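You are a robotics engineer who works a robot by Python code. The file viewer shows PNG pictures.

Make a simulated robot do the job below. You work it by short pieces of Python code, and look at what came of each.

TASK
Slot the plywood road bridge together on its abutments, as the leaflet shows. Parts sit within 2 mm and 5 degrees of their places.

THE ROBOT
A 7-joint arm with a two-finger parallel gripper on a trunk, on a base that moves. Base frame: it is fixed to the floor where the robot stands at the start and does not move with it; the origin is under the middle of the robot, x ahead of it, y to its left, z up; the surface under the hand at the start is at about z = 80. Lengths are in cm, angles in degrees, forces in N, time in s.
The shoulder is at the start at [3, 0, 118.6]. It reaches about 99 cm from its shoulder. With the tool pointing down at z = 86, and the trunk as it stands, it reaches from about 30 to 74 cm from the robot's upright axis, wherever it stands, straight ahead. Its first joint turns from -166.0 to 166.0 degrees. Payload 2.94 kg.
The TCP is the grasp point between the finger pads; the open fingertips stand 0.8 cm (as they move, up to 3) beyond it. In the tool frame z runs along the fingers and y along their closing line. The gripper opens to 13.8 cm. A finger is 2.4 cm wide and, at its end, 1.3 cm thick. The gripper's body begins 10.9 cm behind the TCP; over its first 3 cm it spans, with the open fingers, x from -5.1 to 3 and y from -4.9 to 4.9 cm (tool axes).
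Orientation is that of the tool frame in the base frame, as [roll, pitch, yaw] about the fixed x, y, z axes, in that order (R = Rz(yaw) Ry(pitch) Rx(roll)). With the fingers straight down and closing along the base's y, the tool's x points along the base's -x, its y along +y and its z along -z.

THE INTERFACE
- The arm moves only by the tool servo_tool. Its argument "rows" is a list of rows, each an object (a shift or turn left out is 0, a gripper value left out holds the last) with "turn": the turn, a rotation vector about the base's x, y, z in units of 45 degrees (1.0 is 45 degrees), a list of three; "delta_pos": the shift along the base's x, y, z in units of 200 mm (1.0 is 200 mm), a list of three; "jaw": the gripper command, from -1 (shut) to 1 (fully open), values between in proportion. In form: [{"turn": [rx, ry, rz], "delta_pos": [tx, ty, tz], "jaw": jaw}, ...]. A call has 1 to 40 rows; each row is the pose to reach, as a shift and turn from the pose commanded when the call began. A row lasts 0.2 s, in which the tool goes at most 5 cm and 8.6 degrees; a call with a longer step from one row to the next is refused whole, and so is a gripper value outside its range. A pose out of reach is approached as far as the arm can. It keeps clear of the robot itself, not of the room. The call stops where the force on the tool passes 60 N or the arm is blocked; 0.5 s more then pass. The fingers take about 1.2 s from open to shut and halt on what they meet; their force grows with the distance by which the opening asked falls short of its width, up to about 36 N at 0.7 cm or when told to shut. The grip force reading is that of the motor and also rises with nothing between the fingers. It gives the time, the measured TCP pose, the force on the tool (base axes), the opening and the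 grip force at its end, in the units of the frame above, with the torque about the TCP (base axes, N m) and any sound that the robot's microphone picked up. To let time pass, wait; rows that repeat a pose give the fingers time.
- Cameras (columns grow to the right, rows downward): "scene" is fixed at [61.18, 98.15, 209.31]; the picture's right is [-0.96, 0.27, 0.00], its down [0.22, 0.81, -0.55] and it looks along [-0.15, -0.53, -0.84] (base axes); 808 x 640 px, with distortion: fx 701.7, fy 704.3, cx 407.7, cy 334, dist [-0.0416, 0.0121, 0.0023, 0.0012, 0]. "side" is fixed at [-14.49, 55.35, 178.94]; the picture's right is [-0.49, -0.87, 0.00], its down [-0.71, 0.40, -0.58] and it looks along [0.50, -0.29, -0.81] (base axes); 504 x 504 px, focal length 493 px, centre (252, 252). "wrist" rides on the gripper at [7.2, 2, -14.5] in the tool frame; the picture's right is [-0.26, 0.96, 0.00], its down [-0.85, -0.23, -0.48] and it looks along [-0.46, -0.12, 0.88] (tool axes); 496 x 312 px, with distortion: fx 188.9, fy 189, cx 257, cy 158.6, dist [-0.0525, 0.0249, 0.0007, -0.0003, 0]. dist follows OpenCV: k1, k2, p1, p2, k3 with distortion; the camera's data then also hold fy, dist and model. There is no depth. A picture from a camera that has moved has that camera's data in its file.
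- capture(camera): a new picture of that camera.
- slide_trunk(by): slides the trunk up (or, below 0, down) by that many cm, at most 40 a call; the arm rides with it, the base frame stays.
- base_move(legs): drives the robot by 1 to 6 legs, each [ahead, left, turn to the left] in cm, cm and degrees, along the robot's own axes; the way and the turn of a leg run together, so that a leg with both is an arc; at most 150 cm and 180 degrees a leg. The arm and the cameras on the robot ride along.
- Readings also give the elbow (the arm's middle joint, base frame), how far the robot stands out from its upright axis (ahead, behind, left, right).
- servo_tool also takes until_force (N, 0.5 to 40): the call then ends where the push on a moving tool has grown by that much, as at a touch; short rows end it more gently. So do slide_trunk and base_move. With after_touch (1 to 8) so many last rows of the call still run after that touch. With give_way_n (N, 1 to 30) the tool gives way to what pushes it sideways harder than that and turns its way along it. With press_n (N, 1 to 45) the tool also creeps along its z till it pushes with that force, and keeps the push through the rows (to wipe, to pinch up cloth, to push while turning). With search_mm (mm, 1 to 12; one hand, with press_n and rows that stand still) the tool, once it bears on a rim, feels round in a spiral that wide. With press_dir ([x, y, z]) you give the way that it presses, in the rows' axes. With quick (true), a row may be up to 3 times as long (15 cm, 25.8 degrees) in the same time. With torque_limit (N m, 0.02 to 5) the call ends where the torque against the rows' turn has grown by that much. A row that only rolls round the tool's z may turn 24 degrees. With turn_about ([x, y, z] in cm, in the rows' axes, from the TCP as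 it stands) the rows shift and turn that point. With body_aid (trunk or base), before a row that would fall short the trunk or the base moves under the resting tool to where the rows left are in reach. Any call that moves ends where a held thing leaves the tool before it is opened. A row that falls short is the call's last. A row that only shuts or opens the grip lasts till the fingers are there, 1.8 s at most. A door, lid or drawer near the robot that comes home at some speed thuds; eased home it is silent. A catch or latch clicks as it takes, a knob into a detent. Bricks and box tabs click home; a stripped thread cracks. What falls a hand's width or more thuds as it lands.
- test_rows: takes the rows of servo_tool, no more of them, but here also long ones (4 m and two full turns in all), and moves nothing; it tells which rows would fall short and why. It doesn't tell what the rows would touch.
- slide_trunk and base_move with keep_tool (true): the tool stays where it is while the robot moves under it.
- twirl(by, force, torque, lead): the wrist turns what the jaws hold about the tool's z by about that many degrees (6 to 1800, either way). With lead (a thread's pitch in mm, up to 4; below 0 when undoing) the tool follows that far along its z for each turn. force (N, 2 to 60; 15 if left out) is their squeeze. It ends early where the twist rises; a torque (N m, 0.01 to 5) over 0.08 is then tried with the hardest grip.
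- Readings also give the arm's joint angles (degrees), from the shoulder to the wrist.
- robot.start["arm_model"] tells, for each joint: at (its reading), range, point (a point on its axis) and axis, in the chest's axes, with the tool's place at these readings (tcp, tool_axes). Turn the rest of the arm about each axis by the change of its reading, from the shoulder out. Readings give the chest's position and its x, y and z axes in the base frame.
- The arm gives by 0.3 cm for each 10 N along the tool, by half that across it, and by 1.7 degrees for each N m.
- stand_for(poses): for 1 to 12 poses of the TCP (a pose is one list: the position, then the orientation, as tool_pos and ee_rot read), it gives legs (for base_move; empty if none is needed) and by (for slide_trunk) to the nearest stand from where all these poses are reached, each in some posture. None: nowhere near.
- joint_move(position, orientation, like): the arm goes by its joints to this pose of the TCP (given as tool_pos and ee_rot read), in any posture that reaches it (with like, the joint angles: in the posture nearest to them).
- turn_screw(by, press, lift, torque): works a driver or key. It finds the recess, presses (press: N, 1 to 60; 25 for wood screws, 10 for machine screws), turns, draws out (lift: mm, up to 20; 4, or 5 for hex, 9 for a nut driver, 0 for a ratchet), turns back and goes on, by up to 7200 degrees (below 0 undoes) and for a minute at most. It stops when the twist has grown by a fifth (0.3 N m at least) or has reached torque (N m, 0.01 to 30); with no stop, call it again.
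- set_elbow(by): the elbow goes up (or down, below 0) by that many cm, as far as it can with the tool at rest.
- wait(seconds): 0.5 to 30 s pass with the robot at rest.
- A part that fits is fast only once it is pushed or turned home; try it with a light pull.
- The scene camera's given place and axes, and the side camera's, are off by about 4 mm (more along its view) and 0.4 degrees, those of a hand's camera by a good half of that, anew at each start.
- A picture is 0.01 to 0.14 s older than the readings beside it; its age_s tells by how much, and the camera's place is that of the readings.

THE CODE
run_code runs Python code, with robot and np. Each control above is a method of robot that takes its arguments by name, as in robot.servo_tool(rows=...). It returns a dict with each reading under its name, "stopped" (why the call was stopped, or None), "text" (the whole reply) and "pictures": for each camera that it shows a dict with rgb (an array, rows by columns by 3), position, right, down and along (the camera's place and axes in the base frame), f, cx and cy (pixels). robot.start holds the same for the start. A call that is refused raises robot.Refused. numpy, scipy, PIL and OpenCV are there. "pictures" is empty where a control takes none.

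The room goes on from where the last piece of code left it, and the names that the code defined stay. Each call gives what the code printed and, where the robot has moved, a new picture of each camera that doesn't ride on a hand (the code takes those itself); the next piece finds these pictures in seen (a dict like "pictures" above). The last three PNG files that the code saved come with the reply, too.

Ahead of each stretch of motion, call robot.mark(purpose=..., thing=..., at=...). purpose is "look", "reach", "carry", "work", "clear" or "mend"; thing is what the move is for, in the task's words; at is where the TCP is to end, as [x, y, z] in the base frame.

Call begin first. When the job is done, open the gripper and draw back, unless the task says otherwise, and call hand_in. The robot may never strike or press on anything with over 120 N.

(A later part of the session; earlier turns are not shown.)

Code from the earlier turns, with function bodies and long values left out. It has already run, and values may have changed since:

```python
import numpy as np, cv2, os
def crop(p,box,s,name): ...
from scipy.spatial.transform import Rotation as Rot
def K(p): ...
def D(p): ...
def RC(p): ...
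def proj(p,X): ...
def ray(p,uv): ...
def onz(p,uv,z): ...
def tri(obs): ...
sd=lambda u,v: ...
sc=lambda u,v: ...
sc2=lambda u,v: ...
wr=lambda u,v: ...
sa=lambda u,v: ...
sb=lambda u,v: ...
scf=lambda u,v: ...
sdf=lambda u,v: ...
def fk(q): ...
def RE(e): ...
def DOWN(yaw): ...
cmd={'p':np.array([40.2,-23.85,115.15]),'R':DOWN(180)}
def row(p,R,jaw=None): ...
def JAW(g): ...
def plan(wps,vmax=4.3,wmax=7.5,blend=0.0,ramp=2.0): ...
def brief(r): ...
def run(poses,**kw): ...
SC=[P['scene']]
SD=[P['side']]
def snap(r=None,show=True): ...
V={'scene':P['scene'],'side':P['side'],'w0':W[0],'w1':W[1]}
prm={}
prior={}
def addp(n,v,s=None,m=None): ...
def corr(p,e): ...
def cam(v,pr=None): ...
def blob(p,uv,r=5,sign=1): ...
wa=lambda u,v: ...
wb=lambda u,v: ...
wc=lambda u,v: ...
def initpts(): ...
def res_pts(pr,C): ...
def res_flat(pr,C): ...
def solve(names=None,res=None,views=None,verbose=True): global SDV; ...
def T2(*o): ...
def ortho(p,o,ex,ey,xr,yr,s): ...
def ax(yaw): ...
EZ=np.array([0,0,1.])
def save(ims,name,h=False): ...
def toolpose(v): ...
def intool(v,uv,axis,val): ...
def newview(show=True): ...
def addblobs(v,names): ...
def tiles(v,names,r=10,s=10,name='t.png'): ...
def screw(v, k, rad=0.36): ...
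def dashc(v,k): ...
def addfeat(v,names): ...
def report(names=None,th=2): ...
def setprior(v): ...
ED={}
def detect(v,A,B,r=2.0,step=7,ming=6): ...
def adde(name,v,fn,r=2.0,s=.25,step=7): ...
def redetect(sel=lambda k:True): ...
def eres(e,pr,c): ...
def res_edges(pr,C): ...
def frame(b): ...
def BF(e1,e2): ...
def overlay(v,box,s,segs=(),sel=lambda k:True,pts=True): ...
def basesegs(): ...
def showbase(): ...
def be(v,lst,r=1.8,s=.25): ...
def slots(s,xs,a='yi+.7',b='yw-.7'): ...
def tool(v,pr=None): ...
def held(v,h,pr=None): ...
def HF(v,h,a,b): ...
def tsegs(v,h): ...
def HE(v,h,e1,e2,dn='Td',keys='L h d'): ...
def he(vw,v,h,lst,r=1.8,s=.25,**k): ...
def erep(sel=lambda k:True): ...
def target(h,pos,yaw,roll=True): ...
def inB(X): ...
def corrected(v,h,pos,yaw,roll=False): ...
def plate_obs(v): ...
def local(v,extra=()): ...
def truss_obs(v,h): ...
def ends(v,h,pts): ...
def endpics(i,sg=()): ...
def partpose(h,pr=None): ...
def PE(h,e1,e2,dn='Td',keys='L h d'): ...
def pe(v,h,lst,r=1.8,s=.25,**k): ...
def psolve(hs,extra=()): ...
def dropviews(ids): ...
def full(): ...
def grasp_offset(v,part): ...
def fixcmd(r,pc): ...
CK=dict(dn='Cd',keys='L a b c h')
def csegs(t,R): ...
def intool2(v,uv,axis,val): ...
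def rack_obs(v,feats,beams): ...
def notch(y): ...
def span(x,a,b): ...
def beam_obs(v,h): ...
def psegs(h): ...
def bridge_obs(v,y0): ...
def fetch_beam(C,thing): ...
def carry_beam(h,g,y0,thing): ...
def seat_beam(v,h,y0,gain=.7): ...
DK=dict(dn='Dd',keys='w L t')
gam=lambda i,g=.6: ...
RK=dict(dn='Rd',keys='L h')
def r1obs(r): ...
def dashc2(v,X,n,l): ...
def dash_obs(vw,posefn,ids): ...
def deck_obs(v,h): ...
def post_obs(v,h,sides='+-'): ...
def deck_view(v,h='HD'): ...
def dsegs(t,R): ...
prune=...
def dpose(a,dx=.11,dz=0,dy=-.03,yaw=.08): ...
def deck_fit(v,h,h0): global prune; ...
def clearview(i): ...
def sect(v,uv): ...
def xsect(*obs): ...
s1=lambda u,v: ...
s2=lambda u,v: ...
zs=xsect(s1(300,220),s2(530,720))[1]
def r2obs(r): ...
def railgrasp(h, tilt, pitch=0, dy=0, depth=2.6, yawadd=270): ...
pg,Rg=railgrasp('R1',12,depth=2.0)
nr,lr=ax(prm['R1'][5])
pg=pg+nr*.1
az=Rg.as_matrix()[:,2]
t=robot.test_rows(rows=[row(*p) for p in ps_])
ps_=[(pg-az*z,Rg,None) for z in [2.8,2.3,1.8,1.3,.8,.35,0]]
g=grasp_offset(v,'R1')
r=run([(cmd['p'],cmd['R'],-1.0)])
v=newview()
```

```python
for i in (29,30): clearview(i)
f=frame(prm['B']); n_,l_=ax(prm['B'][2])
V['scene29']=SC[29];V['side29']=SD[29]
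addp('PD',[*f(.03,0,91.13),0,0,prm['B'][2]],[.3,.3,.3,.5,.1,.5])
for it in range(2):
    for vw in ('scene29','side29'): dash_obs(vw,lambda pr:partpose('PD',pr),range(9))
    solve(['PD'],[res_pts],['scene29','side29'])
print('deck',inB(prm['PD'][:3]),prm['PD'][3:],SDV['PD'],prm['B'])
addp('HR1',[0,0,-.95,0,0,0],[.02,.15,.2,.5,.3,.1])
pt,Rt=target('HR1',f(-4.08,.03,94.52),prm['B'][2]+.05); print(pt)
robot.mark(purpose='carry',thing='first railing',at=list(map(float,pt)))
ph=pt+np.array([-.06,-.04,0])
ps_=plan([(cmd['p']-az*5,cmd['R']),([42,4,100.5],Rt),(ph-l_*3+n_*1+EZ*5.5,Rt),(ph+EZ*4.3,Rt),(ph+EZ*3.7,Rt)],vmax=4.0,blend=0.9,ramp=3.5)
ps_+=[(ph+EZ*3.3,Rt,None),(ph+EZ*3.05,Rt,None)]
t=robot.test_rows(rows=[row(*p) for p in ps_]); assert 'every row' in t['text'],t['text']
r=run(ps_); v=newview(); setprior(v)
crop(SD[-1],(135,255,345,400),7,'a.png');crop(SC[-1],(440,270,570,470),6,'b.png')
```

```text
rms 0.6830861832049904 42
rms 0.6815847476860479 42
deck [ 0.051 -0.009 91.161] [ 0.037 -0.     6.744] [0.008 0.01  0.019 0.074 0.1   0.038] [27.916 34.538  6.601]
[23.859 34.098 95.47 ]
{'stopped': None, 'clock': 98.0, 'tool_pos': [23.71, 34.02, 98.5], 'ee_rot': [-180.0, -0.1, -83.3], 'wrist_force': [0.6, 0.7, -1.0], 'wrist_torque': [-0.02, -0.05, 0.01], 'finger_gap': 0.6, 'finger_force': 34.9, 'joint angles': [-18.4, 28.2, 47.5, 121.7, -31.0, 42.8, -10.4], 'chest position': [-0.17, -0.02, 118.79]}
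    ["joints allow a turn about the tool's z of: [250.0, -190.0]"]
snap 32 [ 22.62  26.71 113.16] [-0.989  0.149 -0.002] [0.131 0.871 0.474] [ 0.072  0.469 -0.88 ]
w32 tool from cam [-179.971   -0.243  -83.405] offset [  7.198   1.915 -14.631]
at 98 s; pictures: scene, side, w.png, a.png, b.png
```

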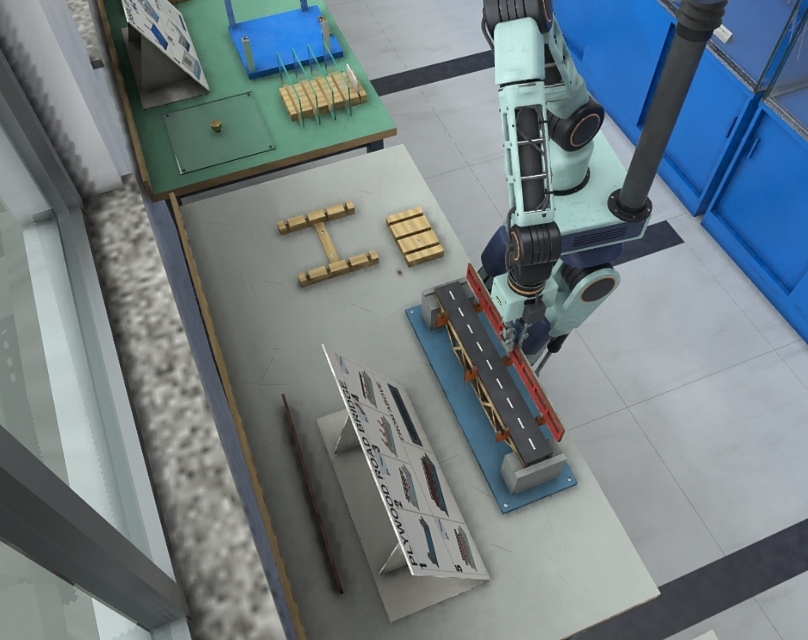

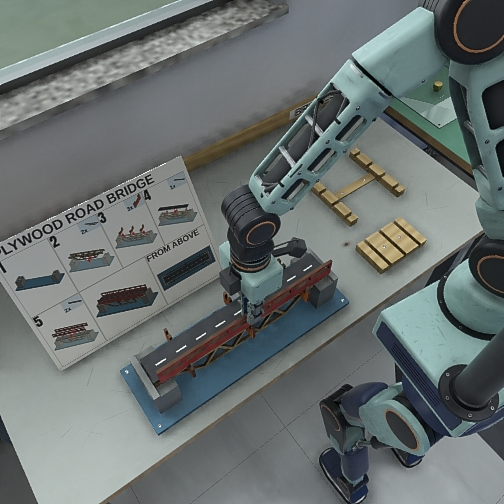

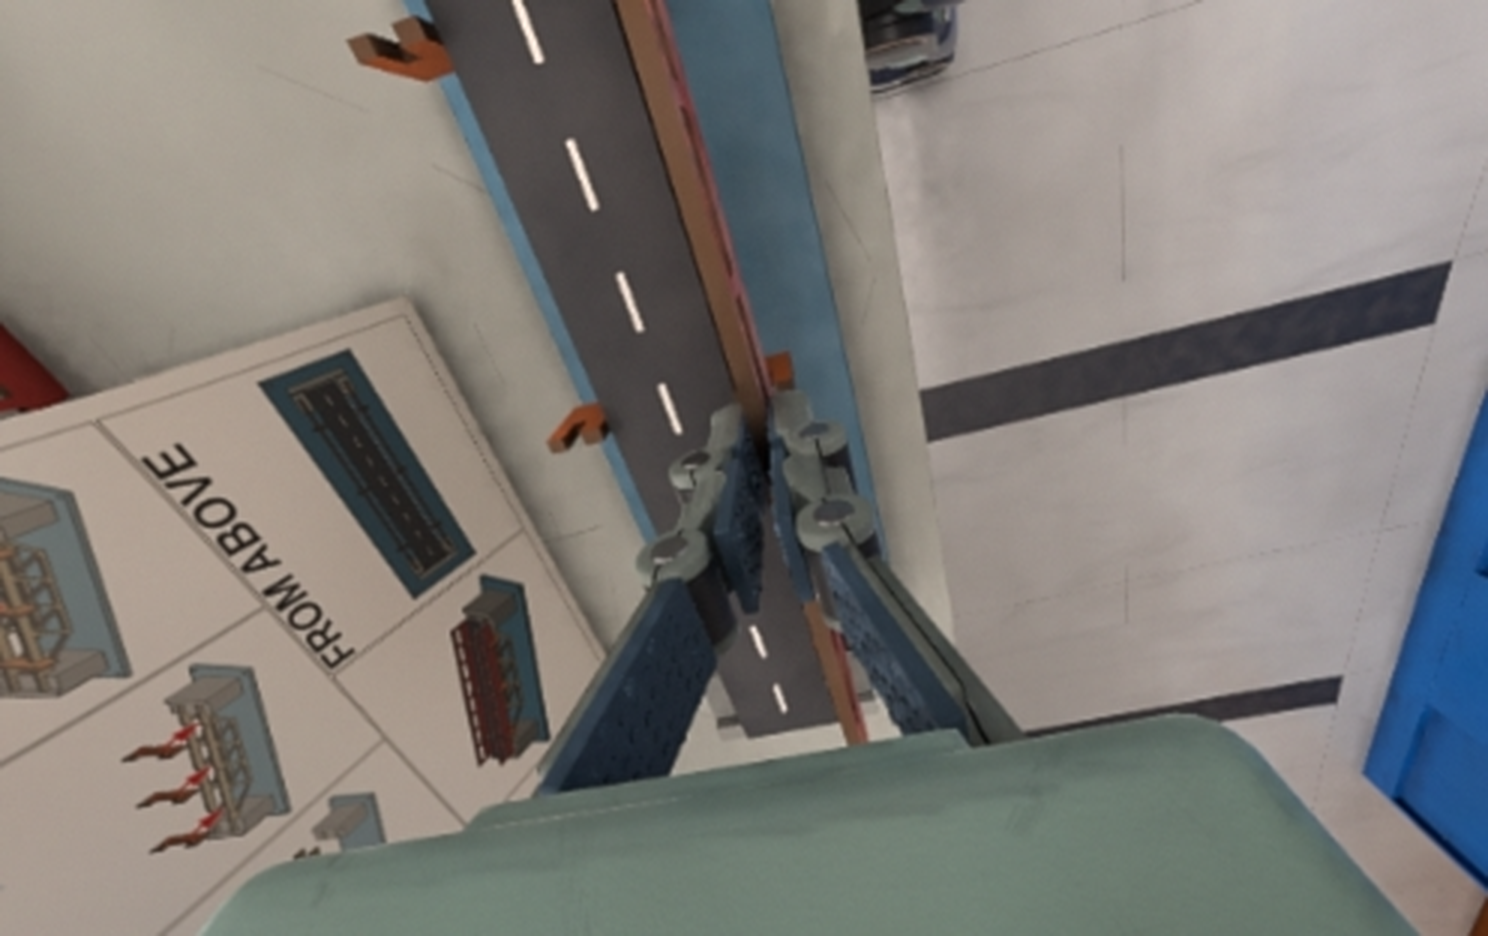

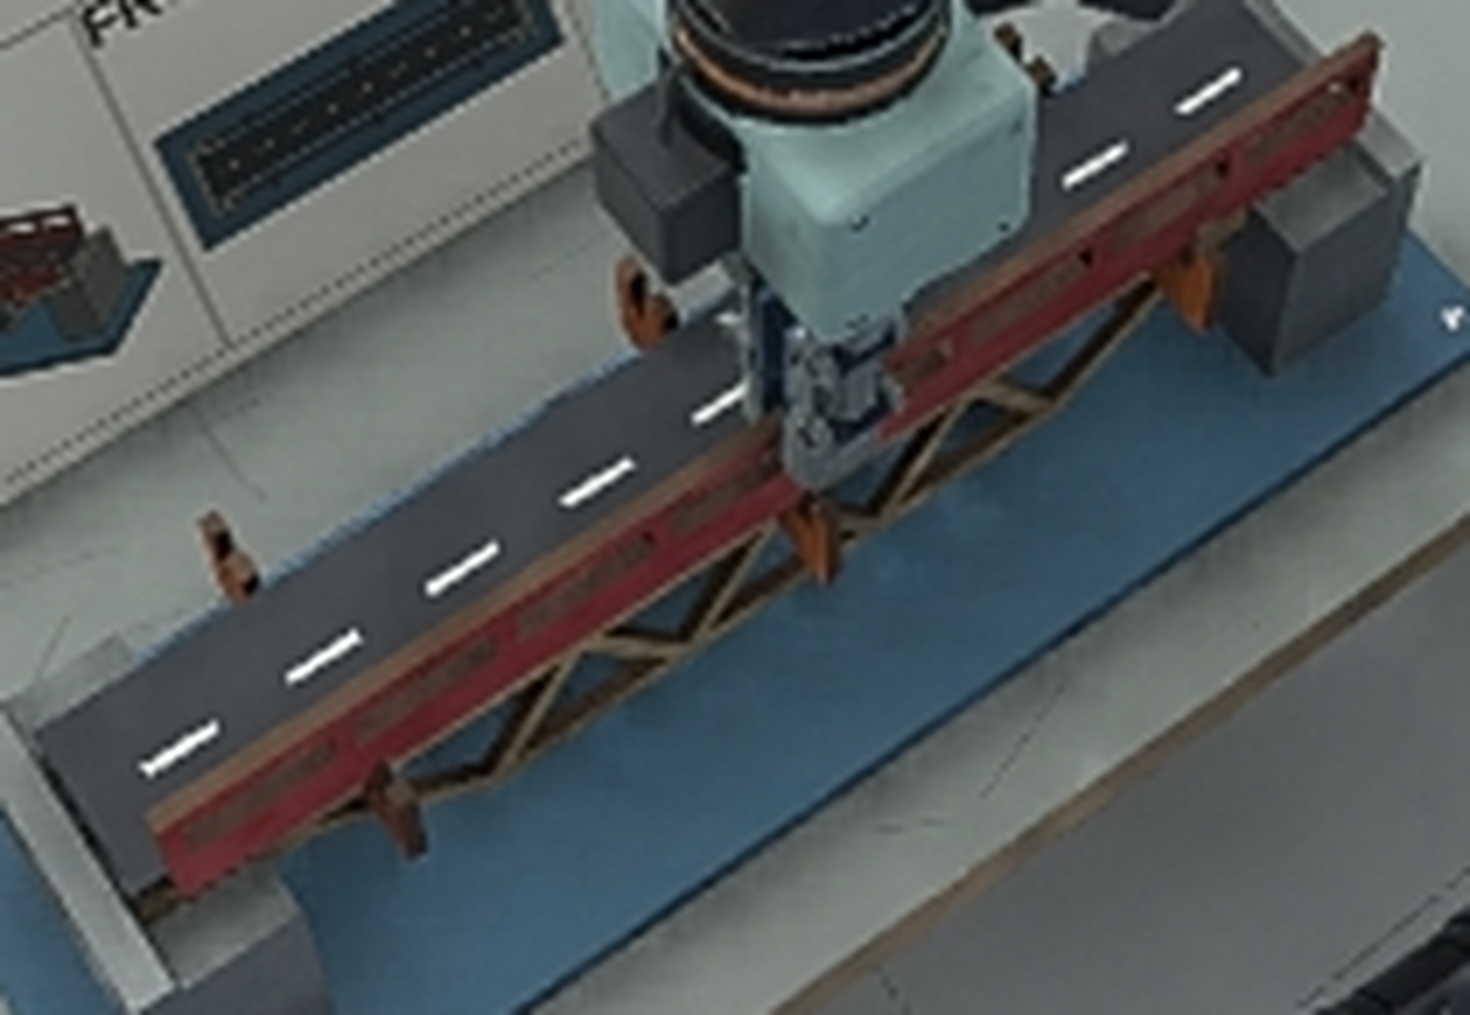

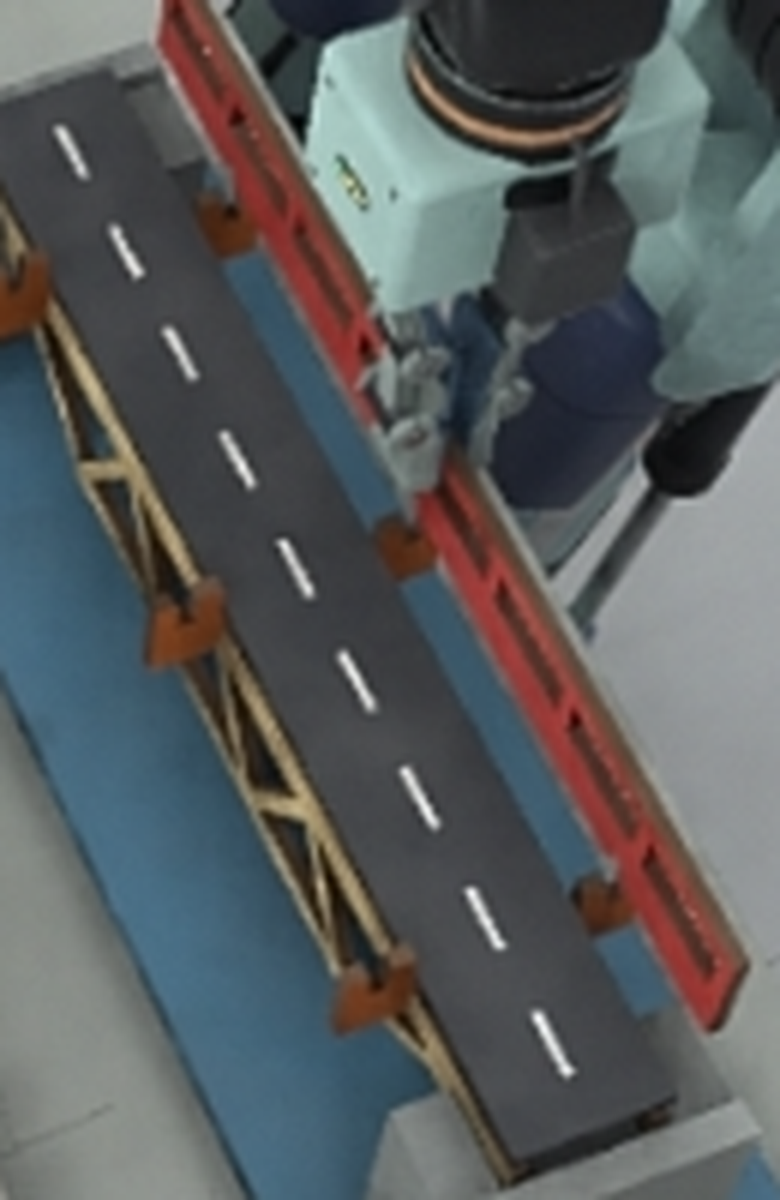

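```python
clearview(25)
for k in [k for k in ED if k[0][0]=='Q']: ED.pop(k)
for h in ['Q1','Q2','Q3']: prior[h]=(prm[h].copy(),np.array([.08,.04,.03,.1,.7,.3]))
def res_hug(pr,C):
    t,R=partpose('PD',pr)
    return np.array([(R[:,0]@(pr[h][:3]-t))/.025 for h in ['Q1','Q2','Q3']])
RES=[res_pts,res_flat,res_edges,res_hug]
def rail_obs(v,h,r=1.6,near=True):
    i=int(v[1:]); V[f'scene{i}']=SC[i];V[f'side{i}']=SD[i]
    he(v,v,h,[('.3,-11,0','.3,-2.5,0'),('.3,6.5,0','.3,12.5,0'),('-.3,-11,-h','-.3,-2,-h')],r,**RK)
    he(f'side{i}',v,h,[('.3,3,0','.3,19.5,0'),('.3,-8,0','.3,-16,0'),('.3,L,-.3','.3,L,-4'),('-.3,-L,-.5','-.3,-L,-4'),('-.3,-15.5,-h','-.3,-18,-h'),('-.3,18,-h','-.3,19.7,-h')],r,**RK)
    he(f'scene{i}',v,h,[('.3,2,-h','.3,13,-h'),('.3,-12,-h','.3,-6,-h'),('-.3,4,0','-.3,19.5,0'),('.3,-L,-1','.3,-L,-4'),('-.3,L,-.5','-.3,L,-4'),('.2,L,-h','-.2,L,-h')],r,**RK)
def q3_obs(v,s='+'):
    pe(v,'Q3',[(f'-.3,{s}L,-1.5',f'-.3,{s}L,1.2'),(f'.2,{s}L,h',f'-.2,{s}L,h'),(f'.3,{s}(L-.1),h',f'.3,{s}(c+.1),h'),(f'-.3,{s}(L-.2),-2.4',f'-.3,{s}(L-1),-2.4')],1.5,**CK)
v='w32'
for it in range(2):
    dash_obs(v,lambda pr:partpose('PD',pr),[2,3,4,7,8])
    pe(v,'PD',[('w,-12,0','w,-2,0'),('w,2,0','w,6,0'),('2.3,L,0','-2.3,L,0')],1.5,**DK)
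    post_obs(v,'Q2','+'); q3_obs(v); be(v,[('pw,-12,pz','pw,0,pz'),('-pw,-12,pz','-pw,2,pz')],1.5)
    rail_obs(v,'HR1',1.8 if it==0 else 1.3); local(v,['HR1'])
prune(.8); full()
def inD(X):
    t,R=partpose('PD'); return R.T@(np.array(X)-t)
def rail_rep(v,h):
    print(prm[h],SDV[h]); t,R=held(v,h); print('rail in deck frame',*[inD(t+R@[0,y,-4.6]) for y in (14,0,-14)])
    print('beams',*[inD(prm[k][:3]) for k in ['Q1','Q2','Q3']]); print('tool',tool(v)[0],Rot.from_matrix(tool(v)[1]).as_euler('xyz',degrees=True),'cmd',cmd['p'],cmd['R'].as_euler('xyz',degrees=True))
rail_rep(v,'HR1'); print('deck',inB(prm['PD'][:3]),prm['PD'][3:],prm['B'])
erep(lambda k:k[1][-2:]=='32')
def rsegs(t,R):
    S=[]
    for x in (.3,-.3):
        S+=[((x,-20,0),(x,20,0)),((x,-20,-4.6),(x,20,-4.6)),((x,20,0),(x,20,-4.6)),((x,-20,0),(x,-20,-4.6))]
    return [(t+R@np.array(A),t+R@np.array(B)) for A,B in S]
t,R=held(v,'HR1')
save([gam(ortho(cam(vv),t+R[:,0]*s,R[:,1],R[:,2],(-22,22),(-6,1.5),34),.8) for vv,s in [('w32',-.3),('side32',-.3),('scene32',.3)]]+[gam(ortho(cam('w9'),partpose('R1')[0]-nr*.3,lr,EZ,(-22,22),(-6,1.5),34),.8)],'a.png')
```

```text
rms 0.6866217961402269 152
rms 0.5806077805841269 160
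rms 0.35142375435449963 2162
[ 0.003  0.09  -0.987  0.007  0.007 -0.06 ] [0.011 0.036 0.051 0.148 0.162 0.049]
rail in deck frame [-4.123 14.142  1.755] [-4.18   0.143  1.791] [ -4.236 -13.857   1.826]
beams [-0.001 14.084 -0.626] [ 0.001  0.059 -0.63 ] [  0.006 -13.972  -0.628]
tool [23.799 34.084 98.53 ] [-179.966   -0.142  -83.412] cmd [23.799 34.058 98.52 ] [180.      0.    -83.349]
deck [ 0.057 -0.024 91.152] [0.011 0.012 6.759] [27.903 34.529  6.623]
('PD:w,-12,0|w,-2,0', 'w32') 14 0.11 0.03
('PD:w,2,0|w,6,0', 'w32') 4 0.08 0.02
('PD:2.3,L,0|-2.3,L,0', 'w32') 4 0.1 0.05
('Q2:.3,+L,-2|.3,+L,1.2', 'w32') 2 -0.09 0.0
('Q2:.2,+L,h|-.2,+L,h', 'w32') 0 nan nan
('Q2:-.3,+(L-.1),h|-.3,+(c+.1),h', 'w32') 1 -0.11 0.0
('Q2:.3,+(L-.2),-2.4|.3,+(L-1),-2.4', 'w32') 1 -0.08 0.0
('Q3:-.3,+L,-1.5|-.3,+L,1.2', 'w32') 2 0.11 0.01
('Q3:.2,+L,h|-.2,+L,h', 'w32') 0 nan nan
('Q3:.3,+(L-.1),h|.3,+(c+.1),h', 'w32') 1 0.12 0.0
('Q3:-.3,+(L-.2),-2.4|-.3,+(L-1),-2.4', 'w32') 1 0.07 0.0
('B:pw,-12,pz|pw,0,pz', 'w32') 11 -0.09 0.06
('B:-pw,-12,pz|-pw,2,pz', 'w32') 14 0.13 0.11
('HR1:.3,-11,0|.3,-2.5,0', 'w32') 17 0.0 0.07
('HR1:.3,6.5,0|.3,12.5,0', 'w32') 5 0.13 0.07
('HR1:-.3,-11,-h|-.3,-2,-h', 'w32') 11 -0.02 0.14
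('HR1:.3,3,0|.3,19.5,0', 'side32') 13 -0.1 0.07
('HR1:.3,-8,0|.3,-16,0', 'side32') 5 0.19 0.05
('HR1:.3,L,-.3|.3,L,-4', 'side32') 1 0.06 0.0
('HR1:-.3,-L,-.5|-.3,-L,-4', 'side32') 1 -0.02 0.0
('HR1:-.3,-15.5,-h|-.3,-18,-h', 'side32') 2 -0.34 0.1
('HR1:-.3,18,-h|-.3,19.7,-h', 'side32') 1 -0.1 0.0
('HR1:.3,2,-h|.3,13,-h', 'scene32') 6 -0.15 0.12
('HR1:.3,-12,-h|.3,-6,-h', 'scene32') 4 0.04 0.07
('HR1:-.3,4,0|-.3,19.5,0', 'scene32') 12 0.01 0.05
('HR1:.3,-L,-1|.3,-L,-4', 'scene32') 1 0.05 0.0
('HR1:-.3,L,-.5|-.3,L,-4', 'scene32') 1 0.01 0.0
('HR1:.2,L,-h|-.2,L,-h', 'scene32') 1 -0.06 0.0
at 98 s; pictures: a.png
```

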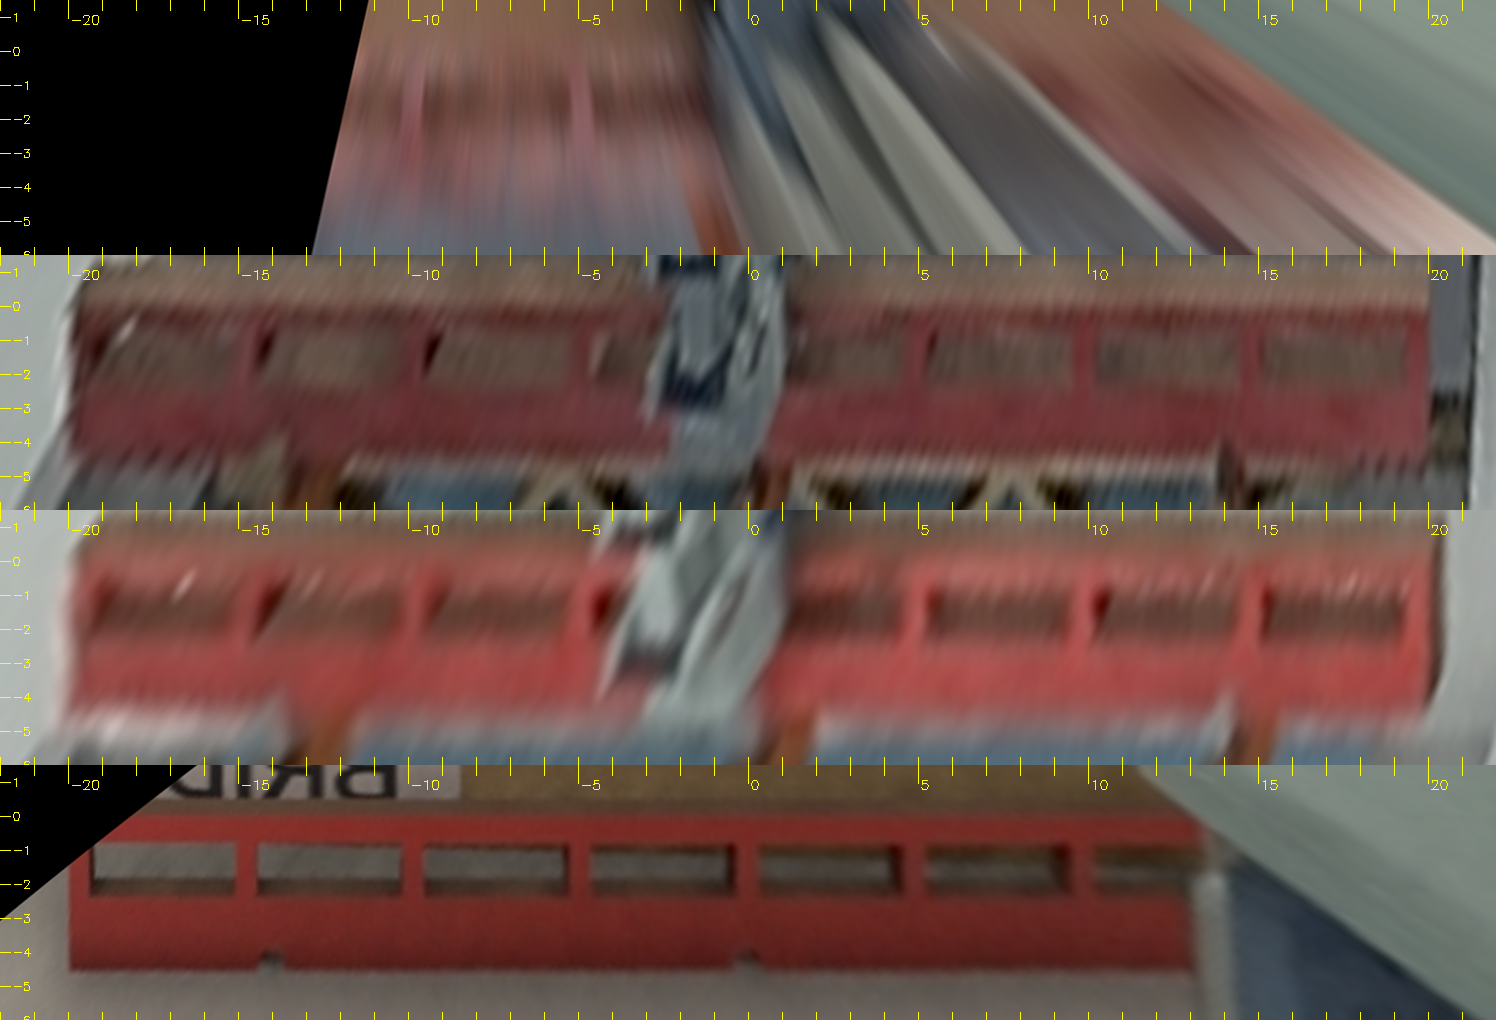

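```python
def rail_view(h,dashes=(2,3,4,7,8)):
    v=newview(); setprior(v)
    for it in range(2):
        dash_obs(v,lambda pr:partpose('PD',pr),dashes)
        pe(v,'PD',[('w,-11,0','w,-2,0')],1.5,**DK)
        post_obs(v,'Q2','+'); be(v,[('-pw,-11,pz','-pw,2,pz')],1.5)
        rail_obs(v,h,1.5); local(v)
    prune(.7); local(v); rail_rep(v,h); return v
n_,l_=ax(prm['B'][2])
pc=cmd['p']+n_*.08-l_*.07; Rc=Rot.from_euler('z',.2,degrees=True)*cmd['R']
r=run([(pc-EZ*z,Rc,None) for z in [.25,.5,.72]],until_force=2); fixcmd(r,pc)
v=rail_view('HR1')
```

```text
{'stopped': None, 'clock': 99.1, 'tool_pos': [23.79, 34.04, 97.71], 'ee_rot': [-180.0, -0.1, -83.3], 'wrist_force': [-0.6, 1.0, 0.0], 'wrist_torque': [0.0, 0.0, 0.01], 'finger_gap': 0.6, 'finger_force': 34.5, 'joint angles': [-19.1, 28.9, 46.6, 122.0, -32.0, 41.8, -9.7], 'chest position': [-0.18, -0.02, 118.79]}
    ["joints allow a turn about the tool's z of: [250.0, -190.0]"]
snap 33 [ 22.75  26.63 112.43] [-0.989  0.149 -0.004] [0.13  0.871 0.475] [ 0.074  0.469 -0.88 ]
w33 tool from cam [-179.841   -0.236  -83.402] offset [  7.302   1.844 -14.695]
rms 0.41369917804690315 129
rms 0.4640989280666258 129
rms 0.4244885825390502 128
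Traceback (most recent call last):
  File "code58", line 13, in <module>
    v=rail_view('HR1')
  File "code58", line 9, in rail_view
    prune(.7); local(v); rail_rep(v,h); return v
                         ~~~~~~~~^^^^^
  File "code57", line 26, in rail_rep
    print(prm[h],SDV[h]); t,R=held(v,h); print('rail in deck frame',*[inD(t+R@[0,y,-4.6]) for y in (14,0,-14)])
                 ~~~^^^
KeyError: 'HR1'
at 99 s; pictures: scene, side, w.png
```

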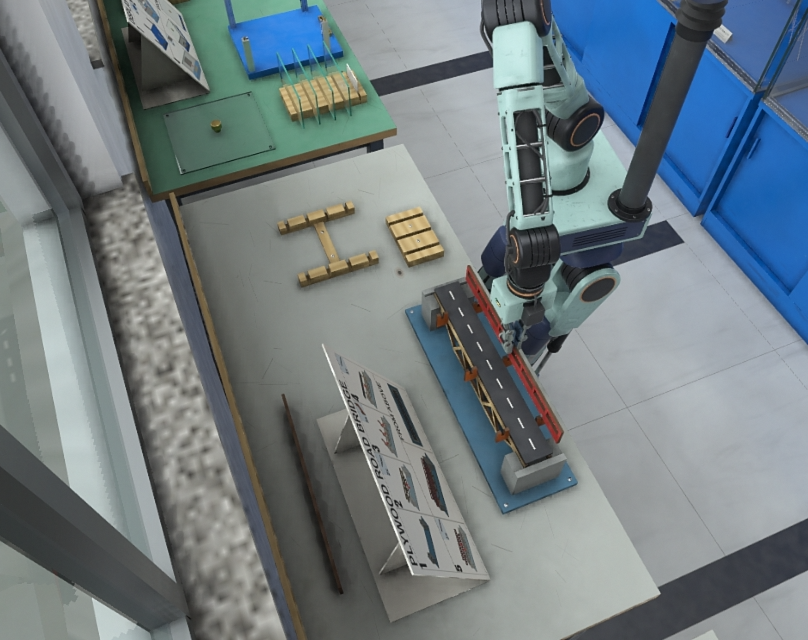

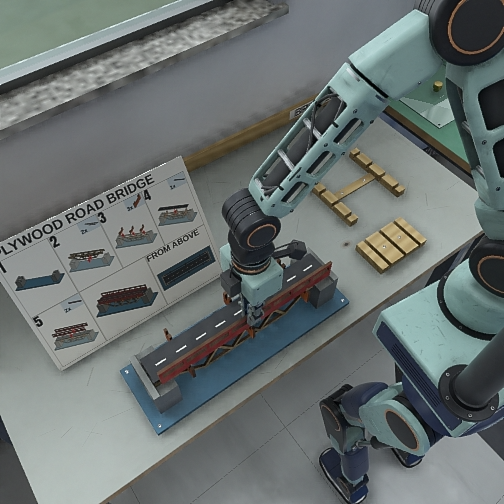

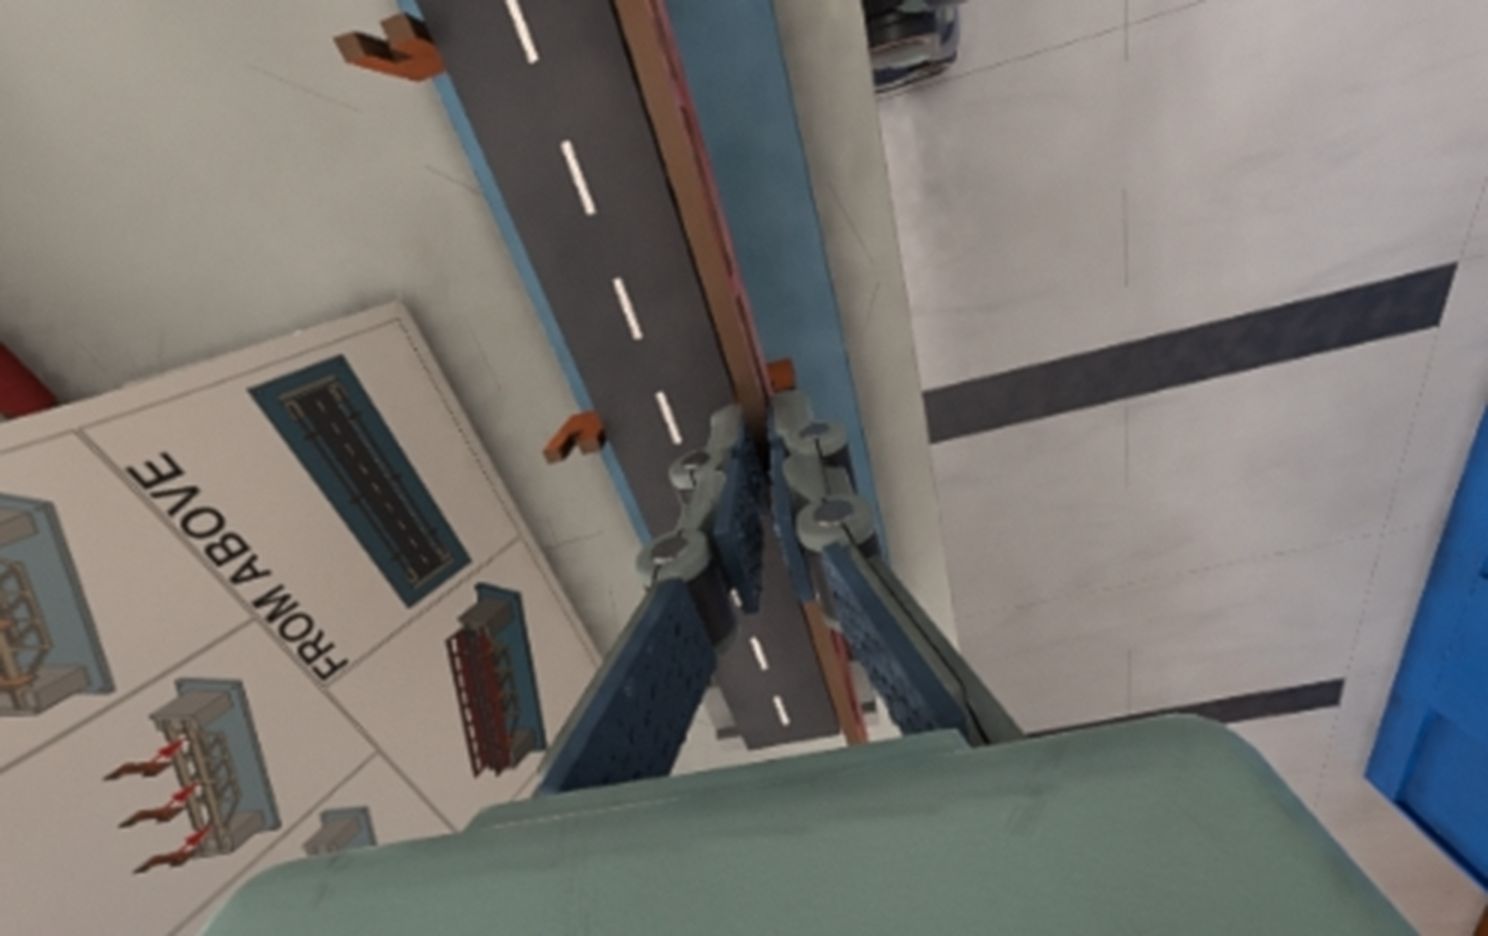

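```python
def rail_rep(v,h):
    print(prm[h]); t,R=held(v,h); print('rail in deck frame',*[inD(t+R@[0,y,-4.6]) for y in (14,0,-14)])
    print('beams',*[inD(prm[k][:3]) for k in ['Q1','Q2','Q3']]); print('tool',tool(v)[0],Rot.from_matrix(tool(v)[1]).as_euler('xyz',degrees=True),'cmd',cmd['p'],cmd['R'].as_euler('xyz',degrees=True))
rail_rep('w33','HR1')
```

```text
[ 0.003  0.09  -0.987  0.007  0.007 -0.06 ]
rail in deck frame [-4.098 14.038  0.992] [-4.139  0.038  1.04 ] [ -4.181 -13.962   1.088]
beams [-0.001 14.084 -0.626] [ 0.001  0.059 -0.63 ] [  0.006 -13.972  -0.628]
tool [23.847 33.99  97.779] [-179.923   -0.191  -83.35 ] cmd [23.887 33.998 97.8  ] [180.      0.    -83.149]
at 99 s; pictures: none, as the robot has not moved
```

```python
pc=cmd['p']+n_*.04+l_*.015; Rc=Rot.from_euler('z',.15,degrees=True)*cmd['R']
r=run([(pc-EZ*z,Rc,None) for z in [.1,.3,.5,.75,1,1.25,1.5,1.75,2,2.2,2.4,2.6]],until_force=2.5); fixcmd(r,pc)
addp('HRx',prm['HR1'],[.02,.05,.15,2,.5,.1])
v=rail_view('HRx',(2,3,4,7,8)); local(v,['HRx']); rail_rep(v,'HRx')
```

```text
{'stopped': "stopped in row 12: the force on the tool changed by as much as was asked; the commanded pose now lies on the row's line, as far along as the tool got", 'clock': 102.0, 'tool_pos': [23.89, 34.0, 95.61], 'ee_rot': [-179.9, 0.1, -83.0], 'wrist_force': [0.2, -0.5, 0.8], 'wrist_torque': [0.03, 0.02, -0.04], 'finger_gap': 0.6, 'finger_force': 35.1, 'joint angles': [-21.2, 31.3, 43.8, 122.8, -35.1, 38.7, -7.8], 'chest position': [-0.17, -0.03, 118.78]}
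    ["joints allow a turn about the tool's z of: [250.0, -190.0]", "stopped in row 12: the force on the tool changed by as much as was asked; the commanded pose now lies on the row's line, as far along as the tool got"]
snap 34 [ 22.82  26.59 110.21] [-0.99   0.142 -0.001] [0.124 0.869 0.48 ] [ 0.069  0.475 -0.877]
w34 tool from cam [-179.899    0.115  -82.96 ] offset [  7.194   1.944 -14.618]
rms 0.8304842774661721 128
rms 0.8681745913118889 128
rms 0.8681745904153931 128
[ 0.003  0.09  -0.987  0.007  0.007 -0.06 ]
rail in deck frame [-4.124 14.026 -1.117] [-4.087  0.026 -1.14 ] [ -4.05  -13.974  -1.164]
beams [-0.001 14.084 -0.626] [ 0.001  0.059 -0.63 ] [  0.006 -13.972  -0.628]
tool [23.903 33.956 95.599] [-179.921    0.099  -83.029] cmd [23.925 34.018 95.61 ] [-180.       0.     -82.999]
rms 0.7693152494919786 134
[-0.003  0.097 -0.92  -0.087  0.144 -0.202]
rail in deck frame [-4.111 14.027 -1.089] [-4.099  0.027 -1.091] [ -4.088 -13.973  -1.094]
beams [-0.001 14.084 -0.626] [ 0.001  0.059 -0.63 ] [  0.006 -13.972  -0.628]
tool [23.907 33.957 95.581] [-179.914    0.109  -82.992] cmd [23.925 34.018 95.61 ] [-180.       0.     -82.999]
at 102 s; pictures: scene, side, w.png
```

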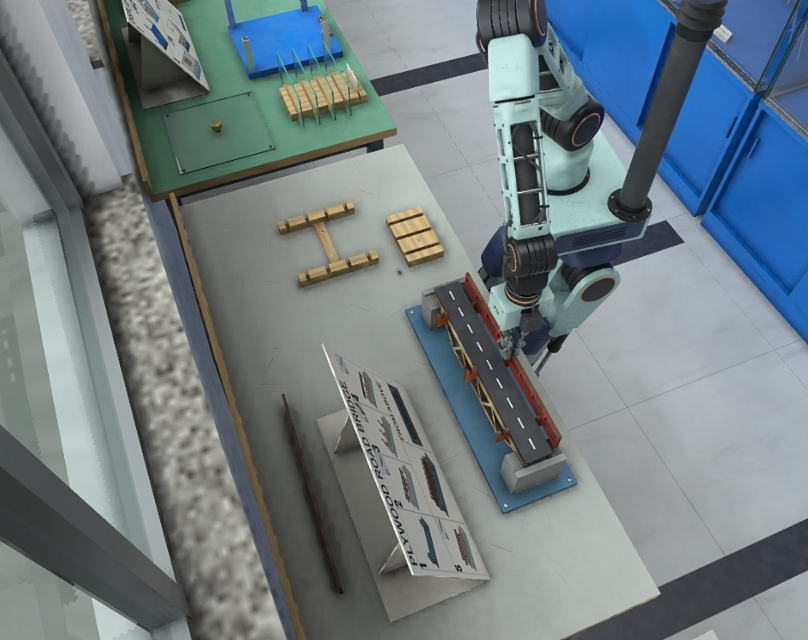

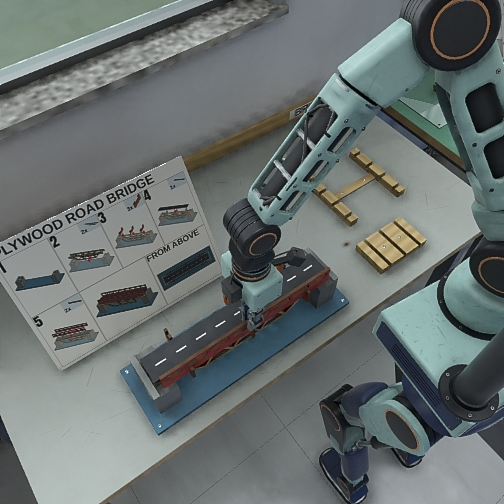

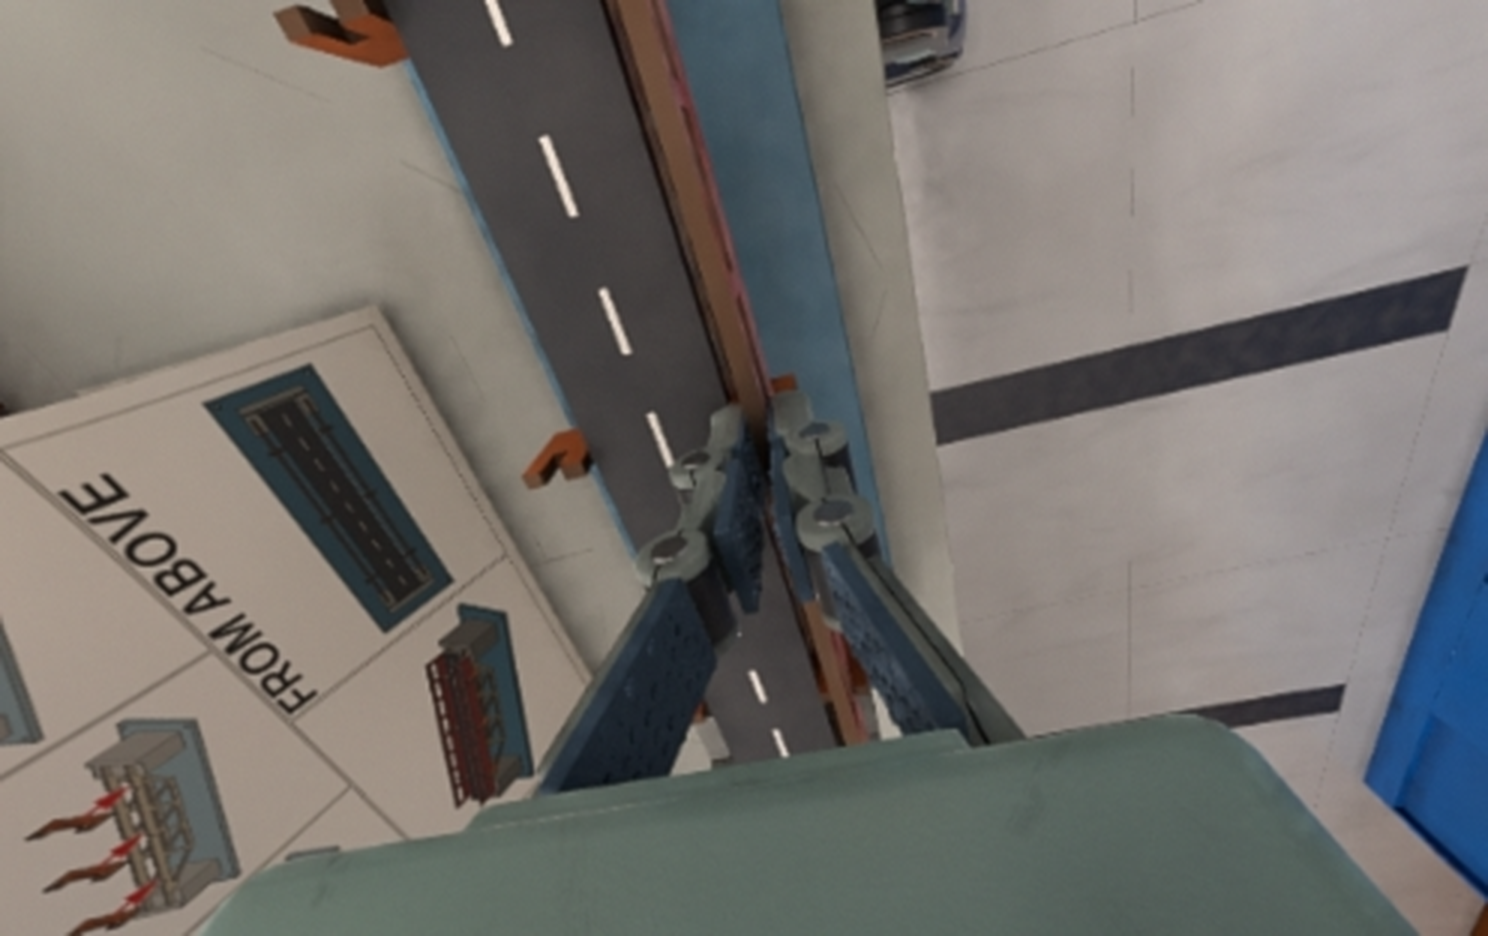

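```python
robot.mark(purpose='work',thing='first railing',at=[23.9,34.0,95.5])
p0=cmd['p'].copy()
r=run([(p0-EZ*z,Rc,None) for z in [.25,.5,.5]])
clearview(34)
v=rail_view('HRx',(2,3,7)); local(v,['HRx']); rail_rep(v,'HRx'); clearview(35)
t,R=partpose('R1')
save([gam(ortho(cam(vv),t-R[:,0]*.3+R[:,1]*y,R[:,1],EZ,(-1.5,1.5),(-5.2,-3.2),150)) for vv,y in [('w2',-14),('w9',-14),('w24',0)]],'a.png',True)
```

```text
{'stopped': None, 'clock': 102.7, 'tool_pos': [23.79, 34.0, 95.5], 'ee_rot': [-179.8, 0.0, -83.0], 'wrist_force': [-1.6, -3.3, 11.0], 'wrist_torque': [-0.07, -0.01, -0.02], 'finger_gap': 0.6, 'finger_force': 34.8, 'joint angles': [-21.6, 31.5, 43.6, 122.7, -35.3, 38.7, -7.5], 'chest position': [-0.05, -0.04, 118.78]}
    ["joints allow a turn about the tool's z of: [250.0, -190.0]"]
snap 35 [ 22.71  26.73 110.05] [-0.99   0.144 -0.002] [0.125 0.869 0.479] [ 0.07   0.474 -0.878]
w35 tool from cam [-179.866    0.057  -83.066] offset [  7.072   1.916 -14.562]
rms 0.569544074466485 123
rms 0.6144139414825521 124
rms 0.4813502108552941 122
[-0.003  0.097 -0.92  -0.087  0.144 -0.202]
rail in deck frame [-4.156 14.061 -1.181] [-4.148  0.061 -1.157] [ -4.14  -13.939  -1.133]
beams [-0.001 14.084 -0.626] [ 0.001  0.059 -0.63 ] [  0.006 -13.972  -0.628]
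tool [23.846 33.995 95.516] [-179.843   -0.001  -83.006] cmd [23.925 34.018 95.11 ] [-180.       0.     -82.999]
rms 0.46551776002518985 128
[-0.009  0.091 -0.887  0.028  0.196 -0.152]
rail in deck frame [-4.167 14.068 -1.137] [-4.151  0.068 -1.139] [ -4.135 -13.932  -1.142]
beams [-0.001 14.084 -0.626] [ 0.001  0.059 -0.63 ] [  0.006 -13.972  -0.628]
tool [23.853 34.    95.501] [-179.844   -0.007  -83.024] cmd [23.925 34.018 95.11 ] [-180.       0.     -82.999]
at 103 s; pictures: scene, side, w.png, a.png
```

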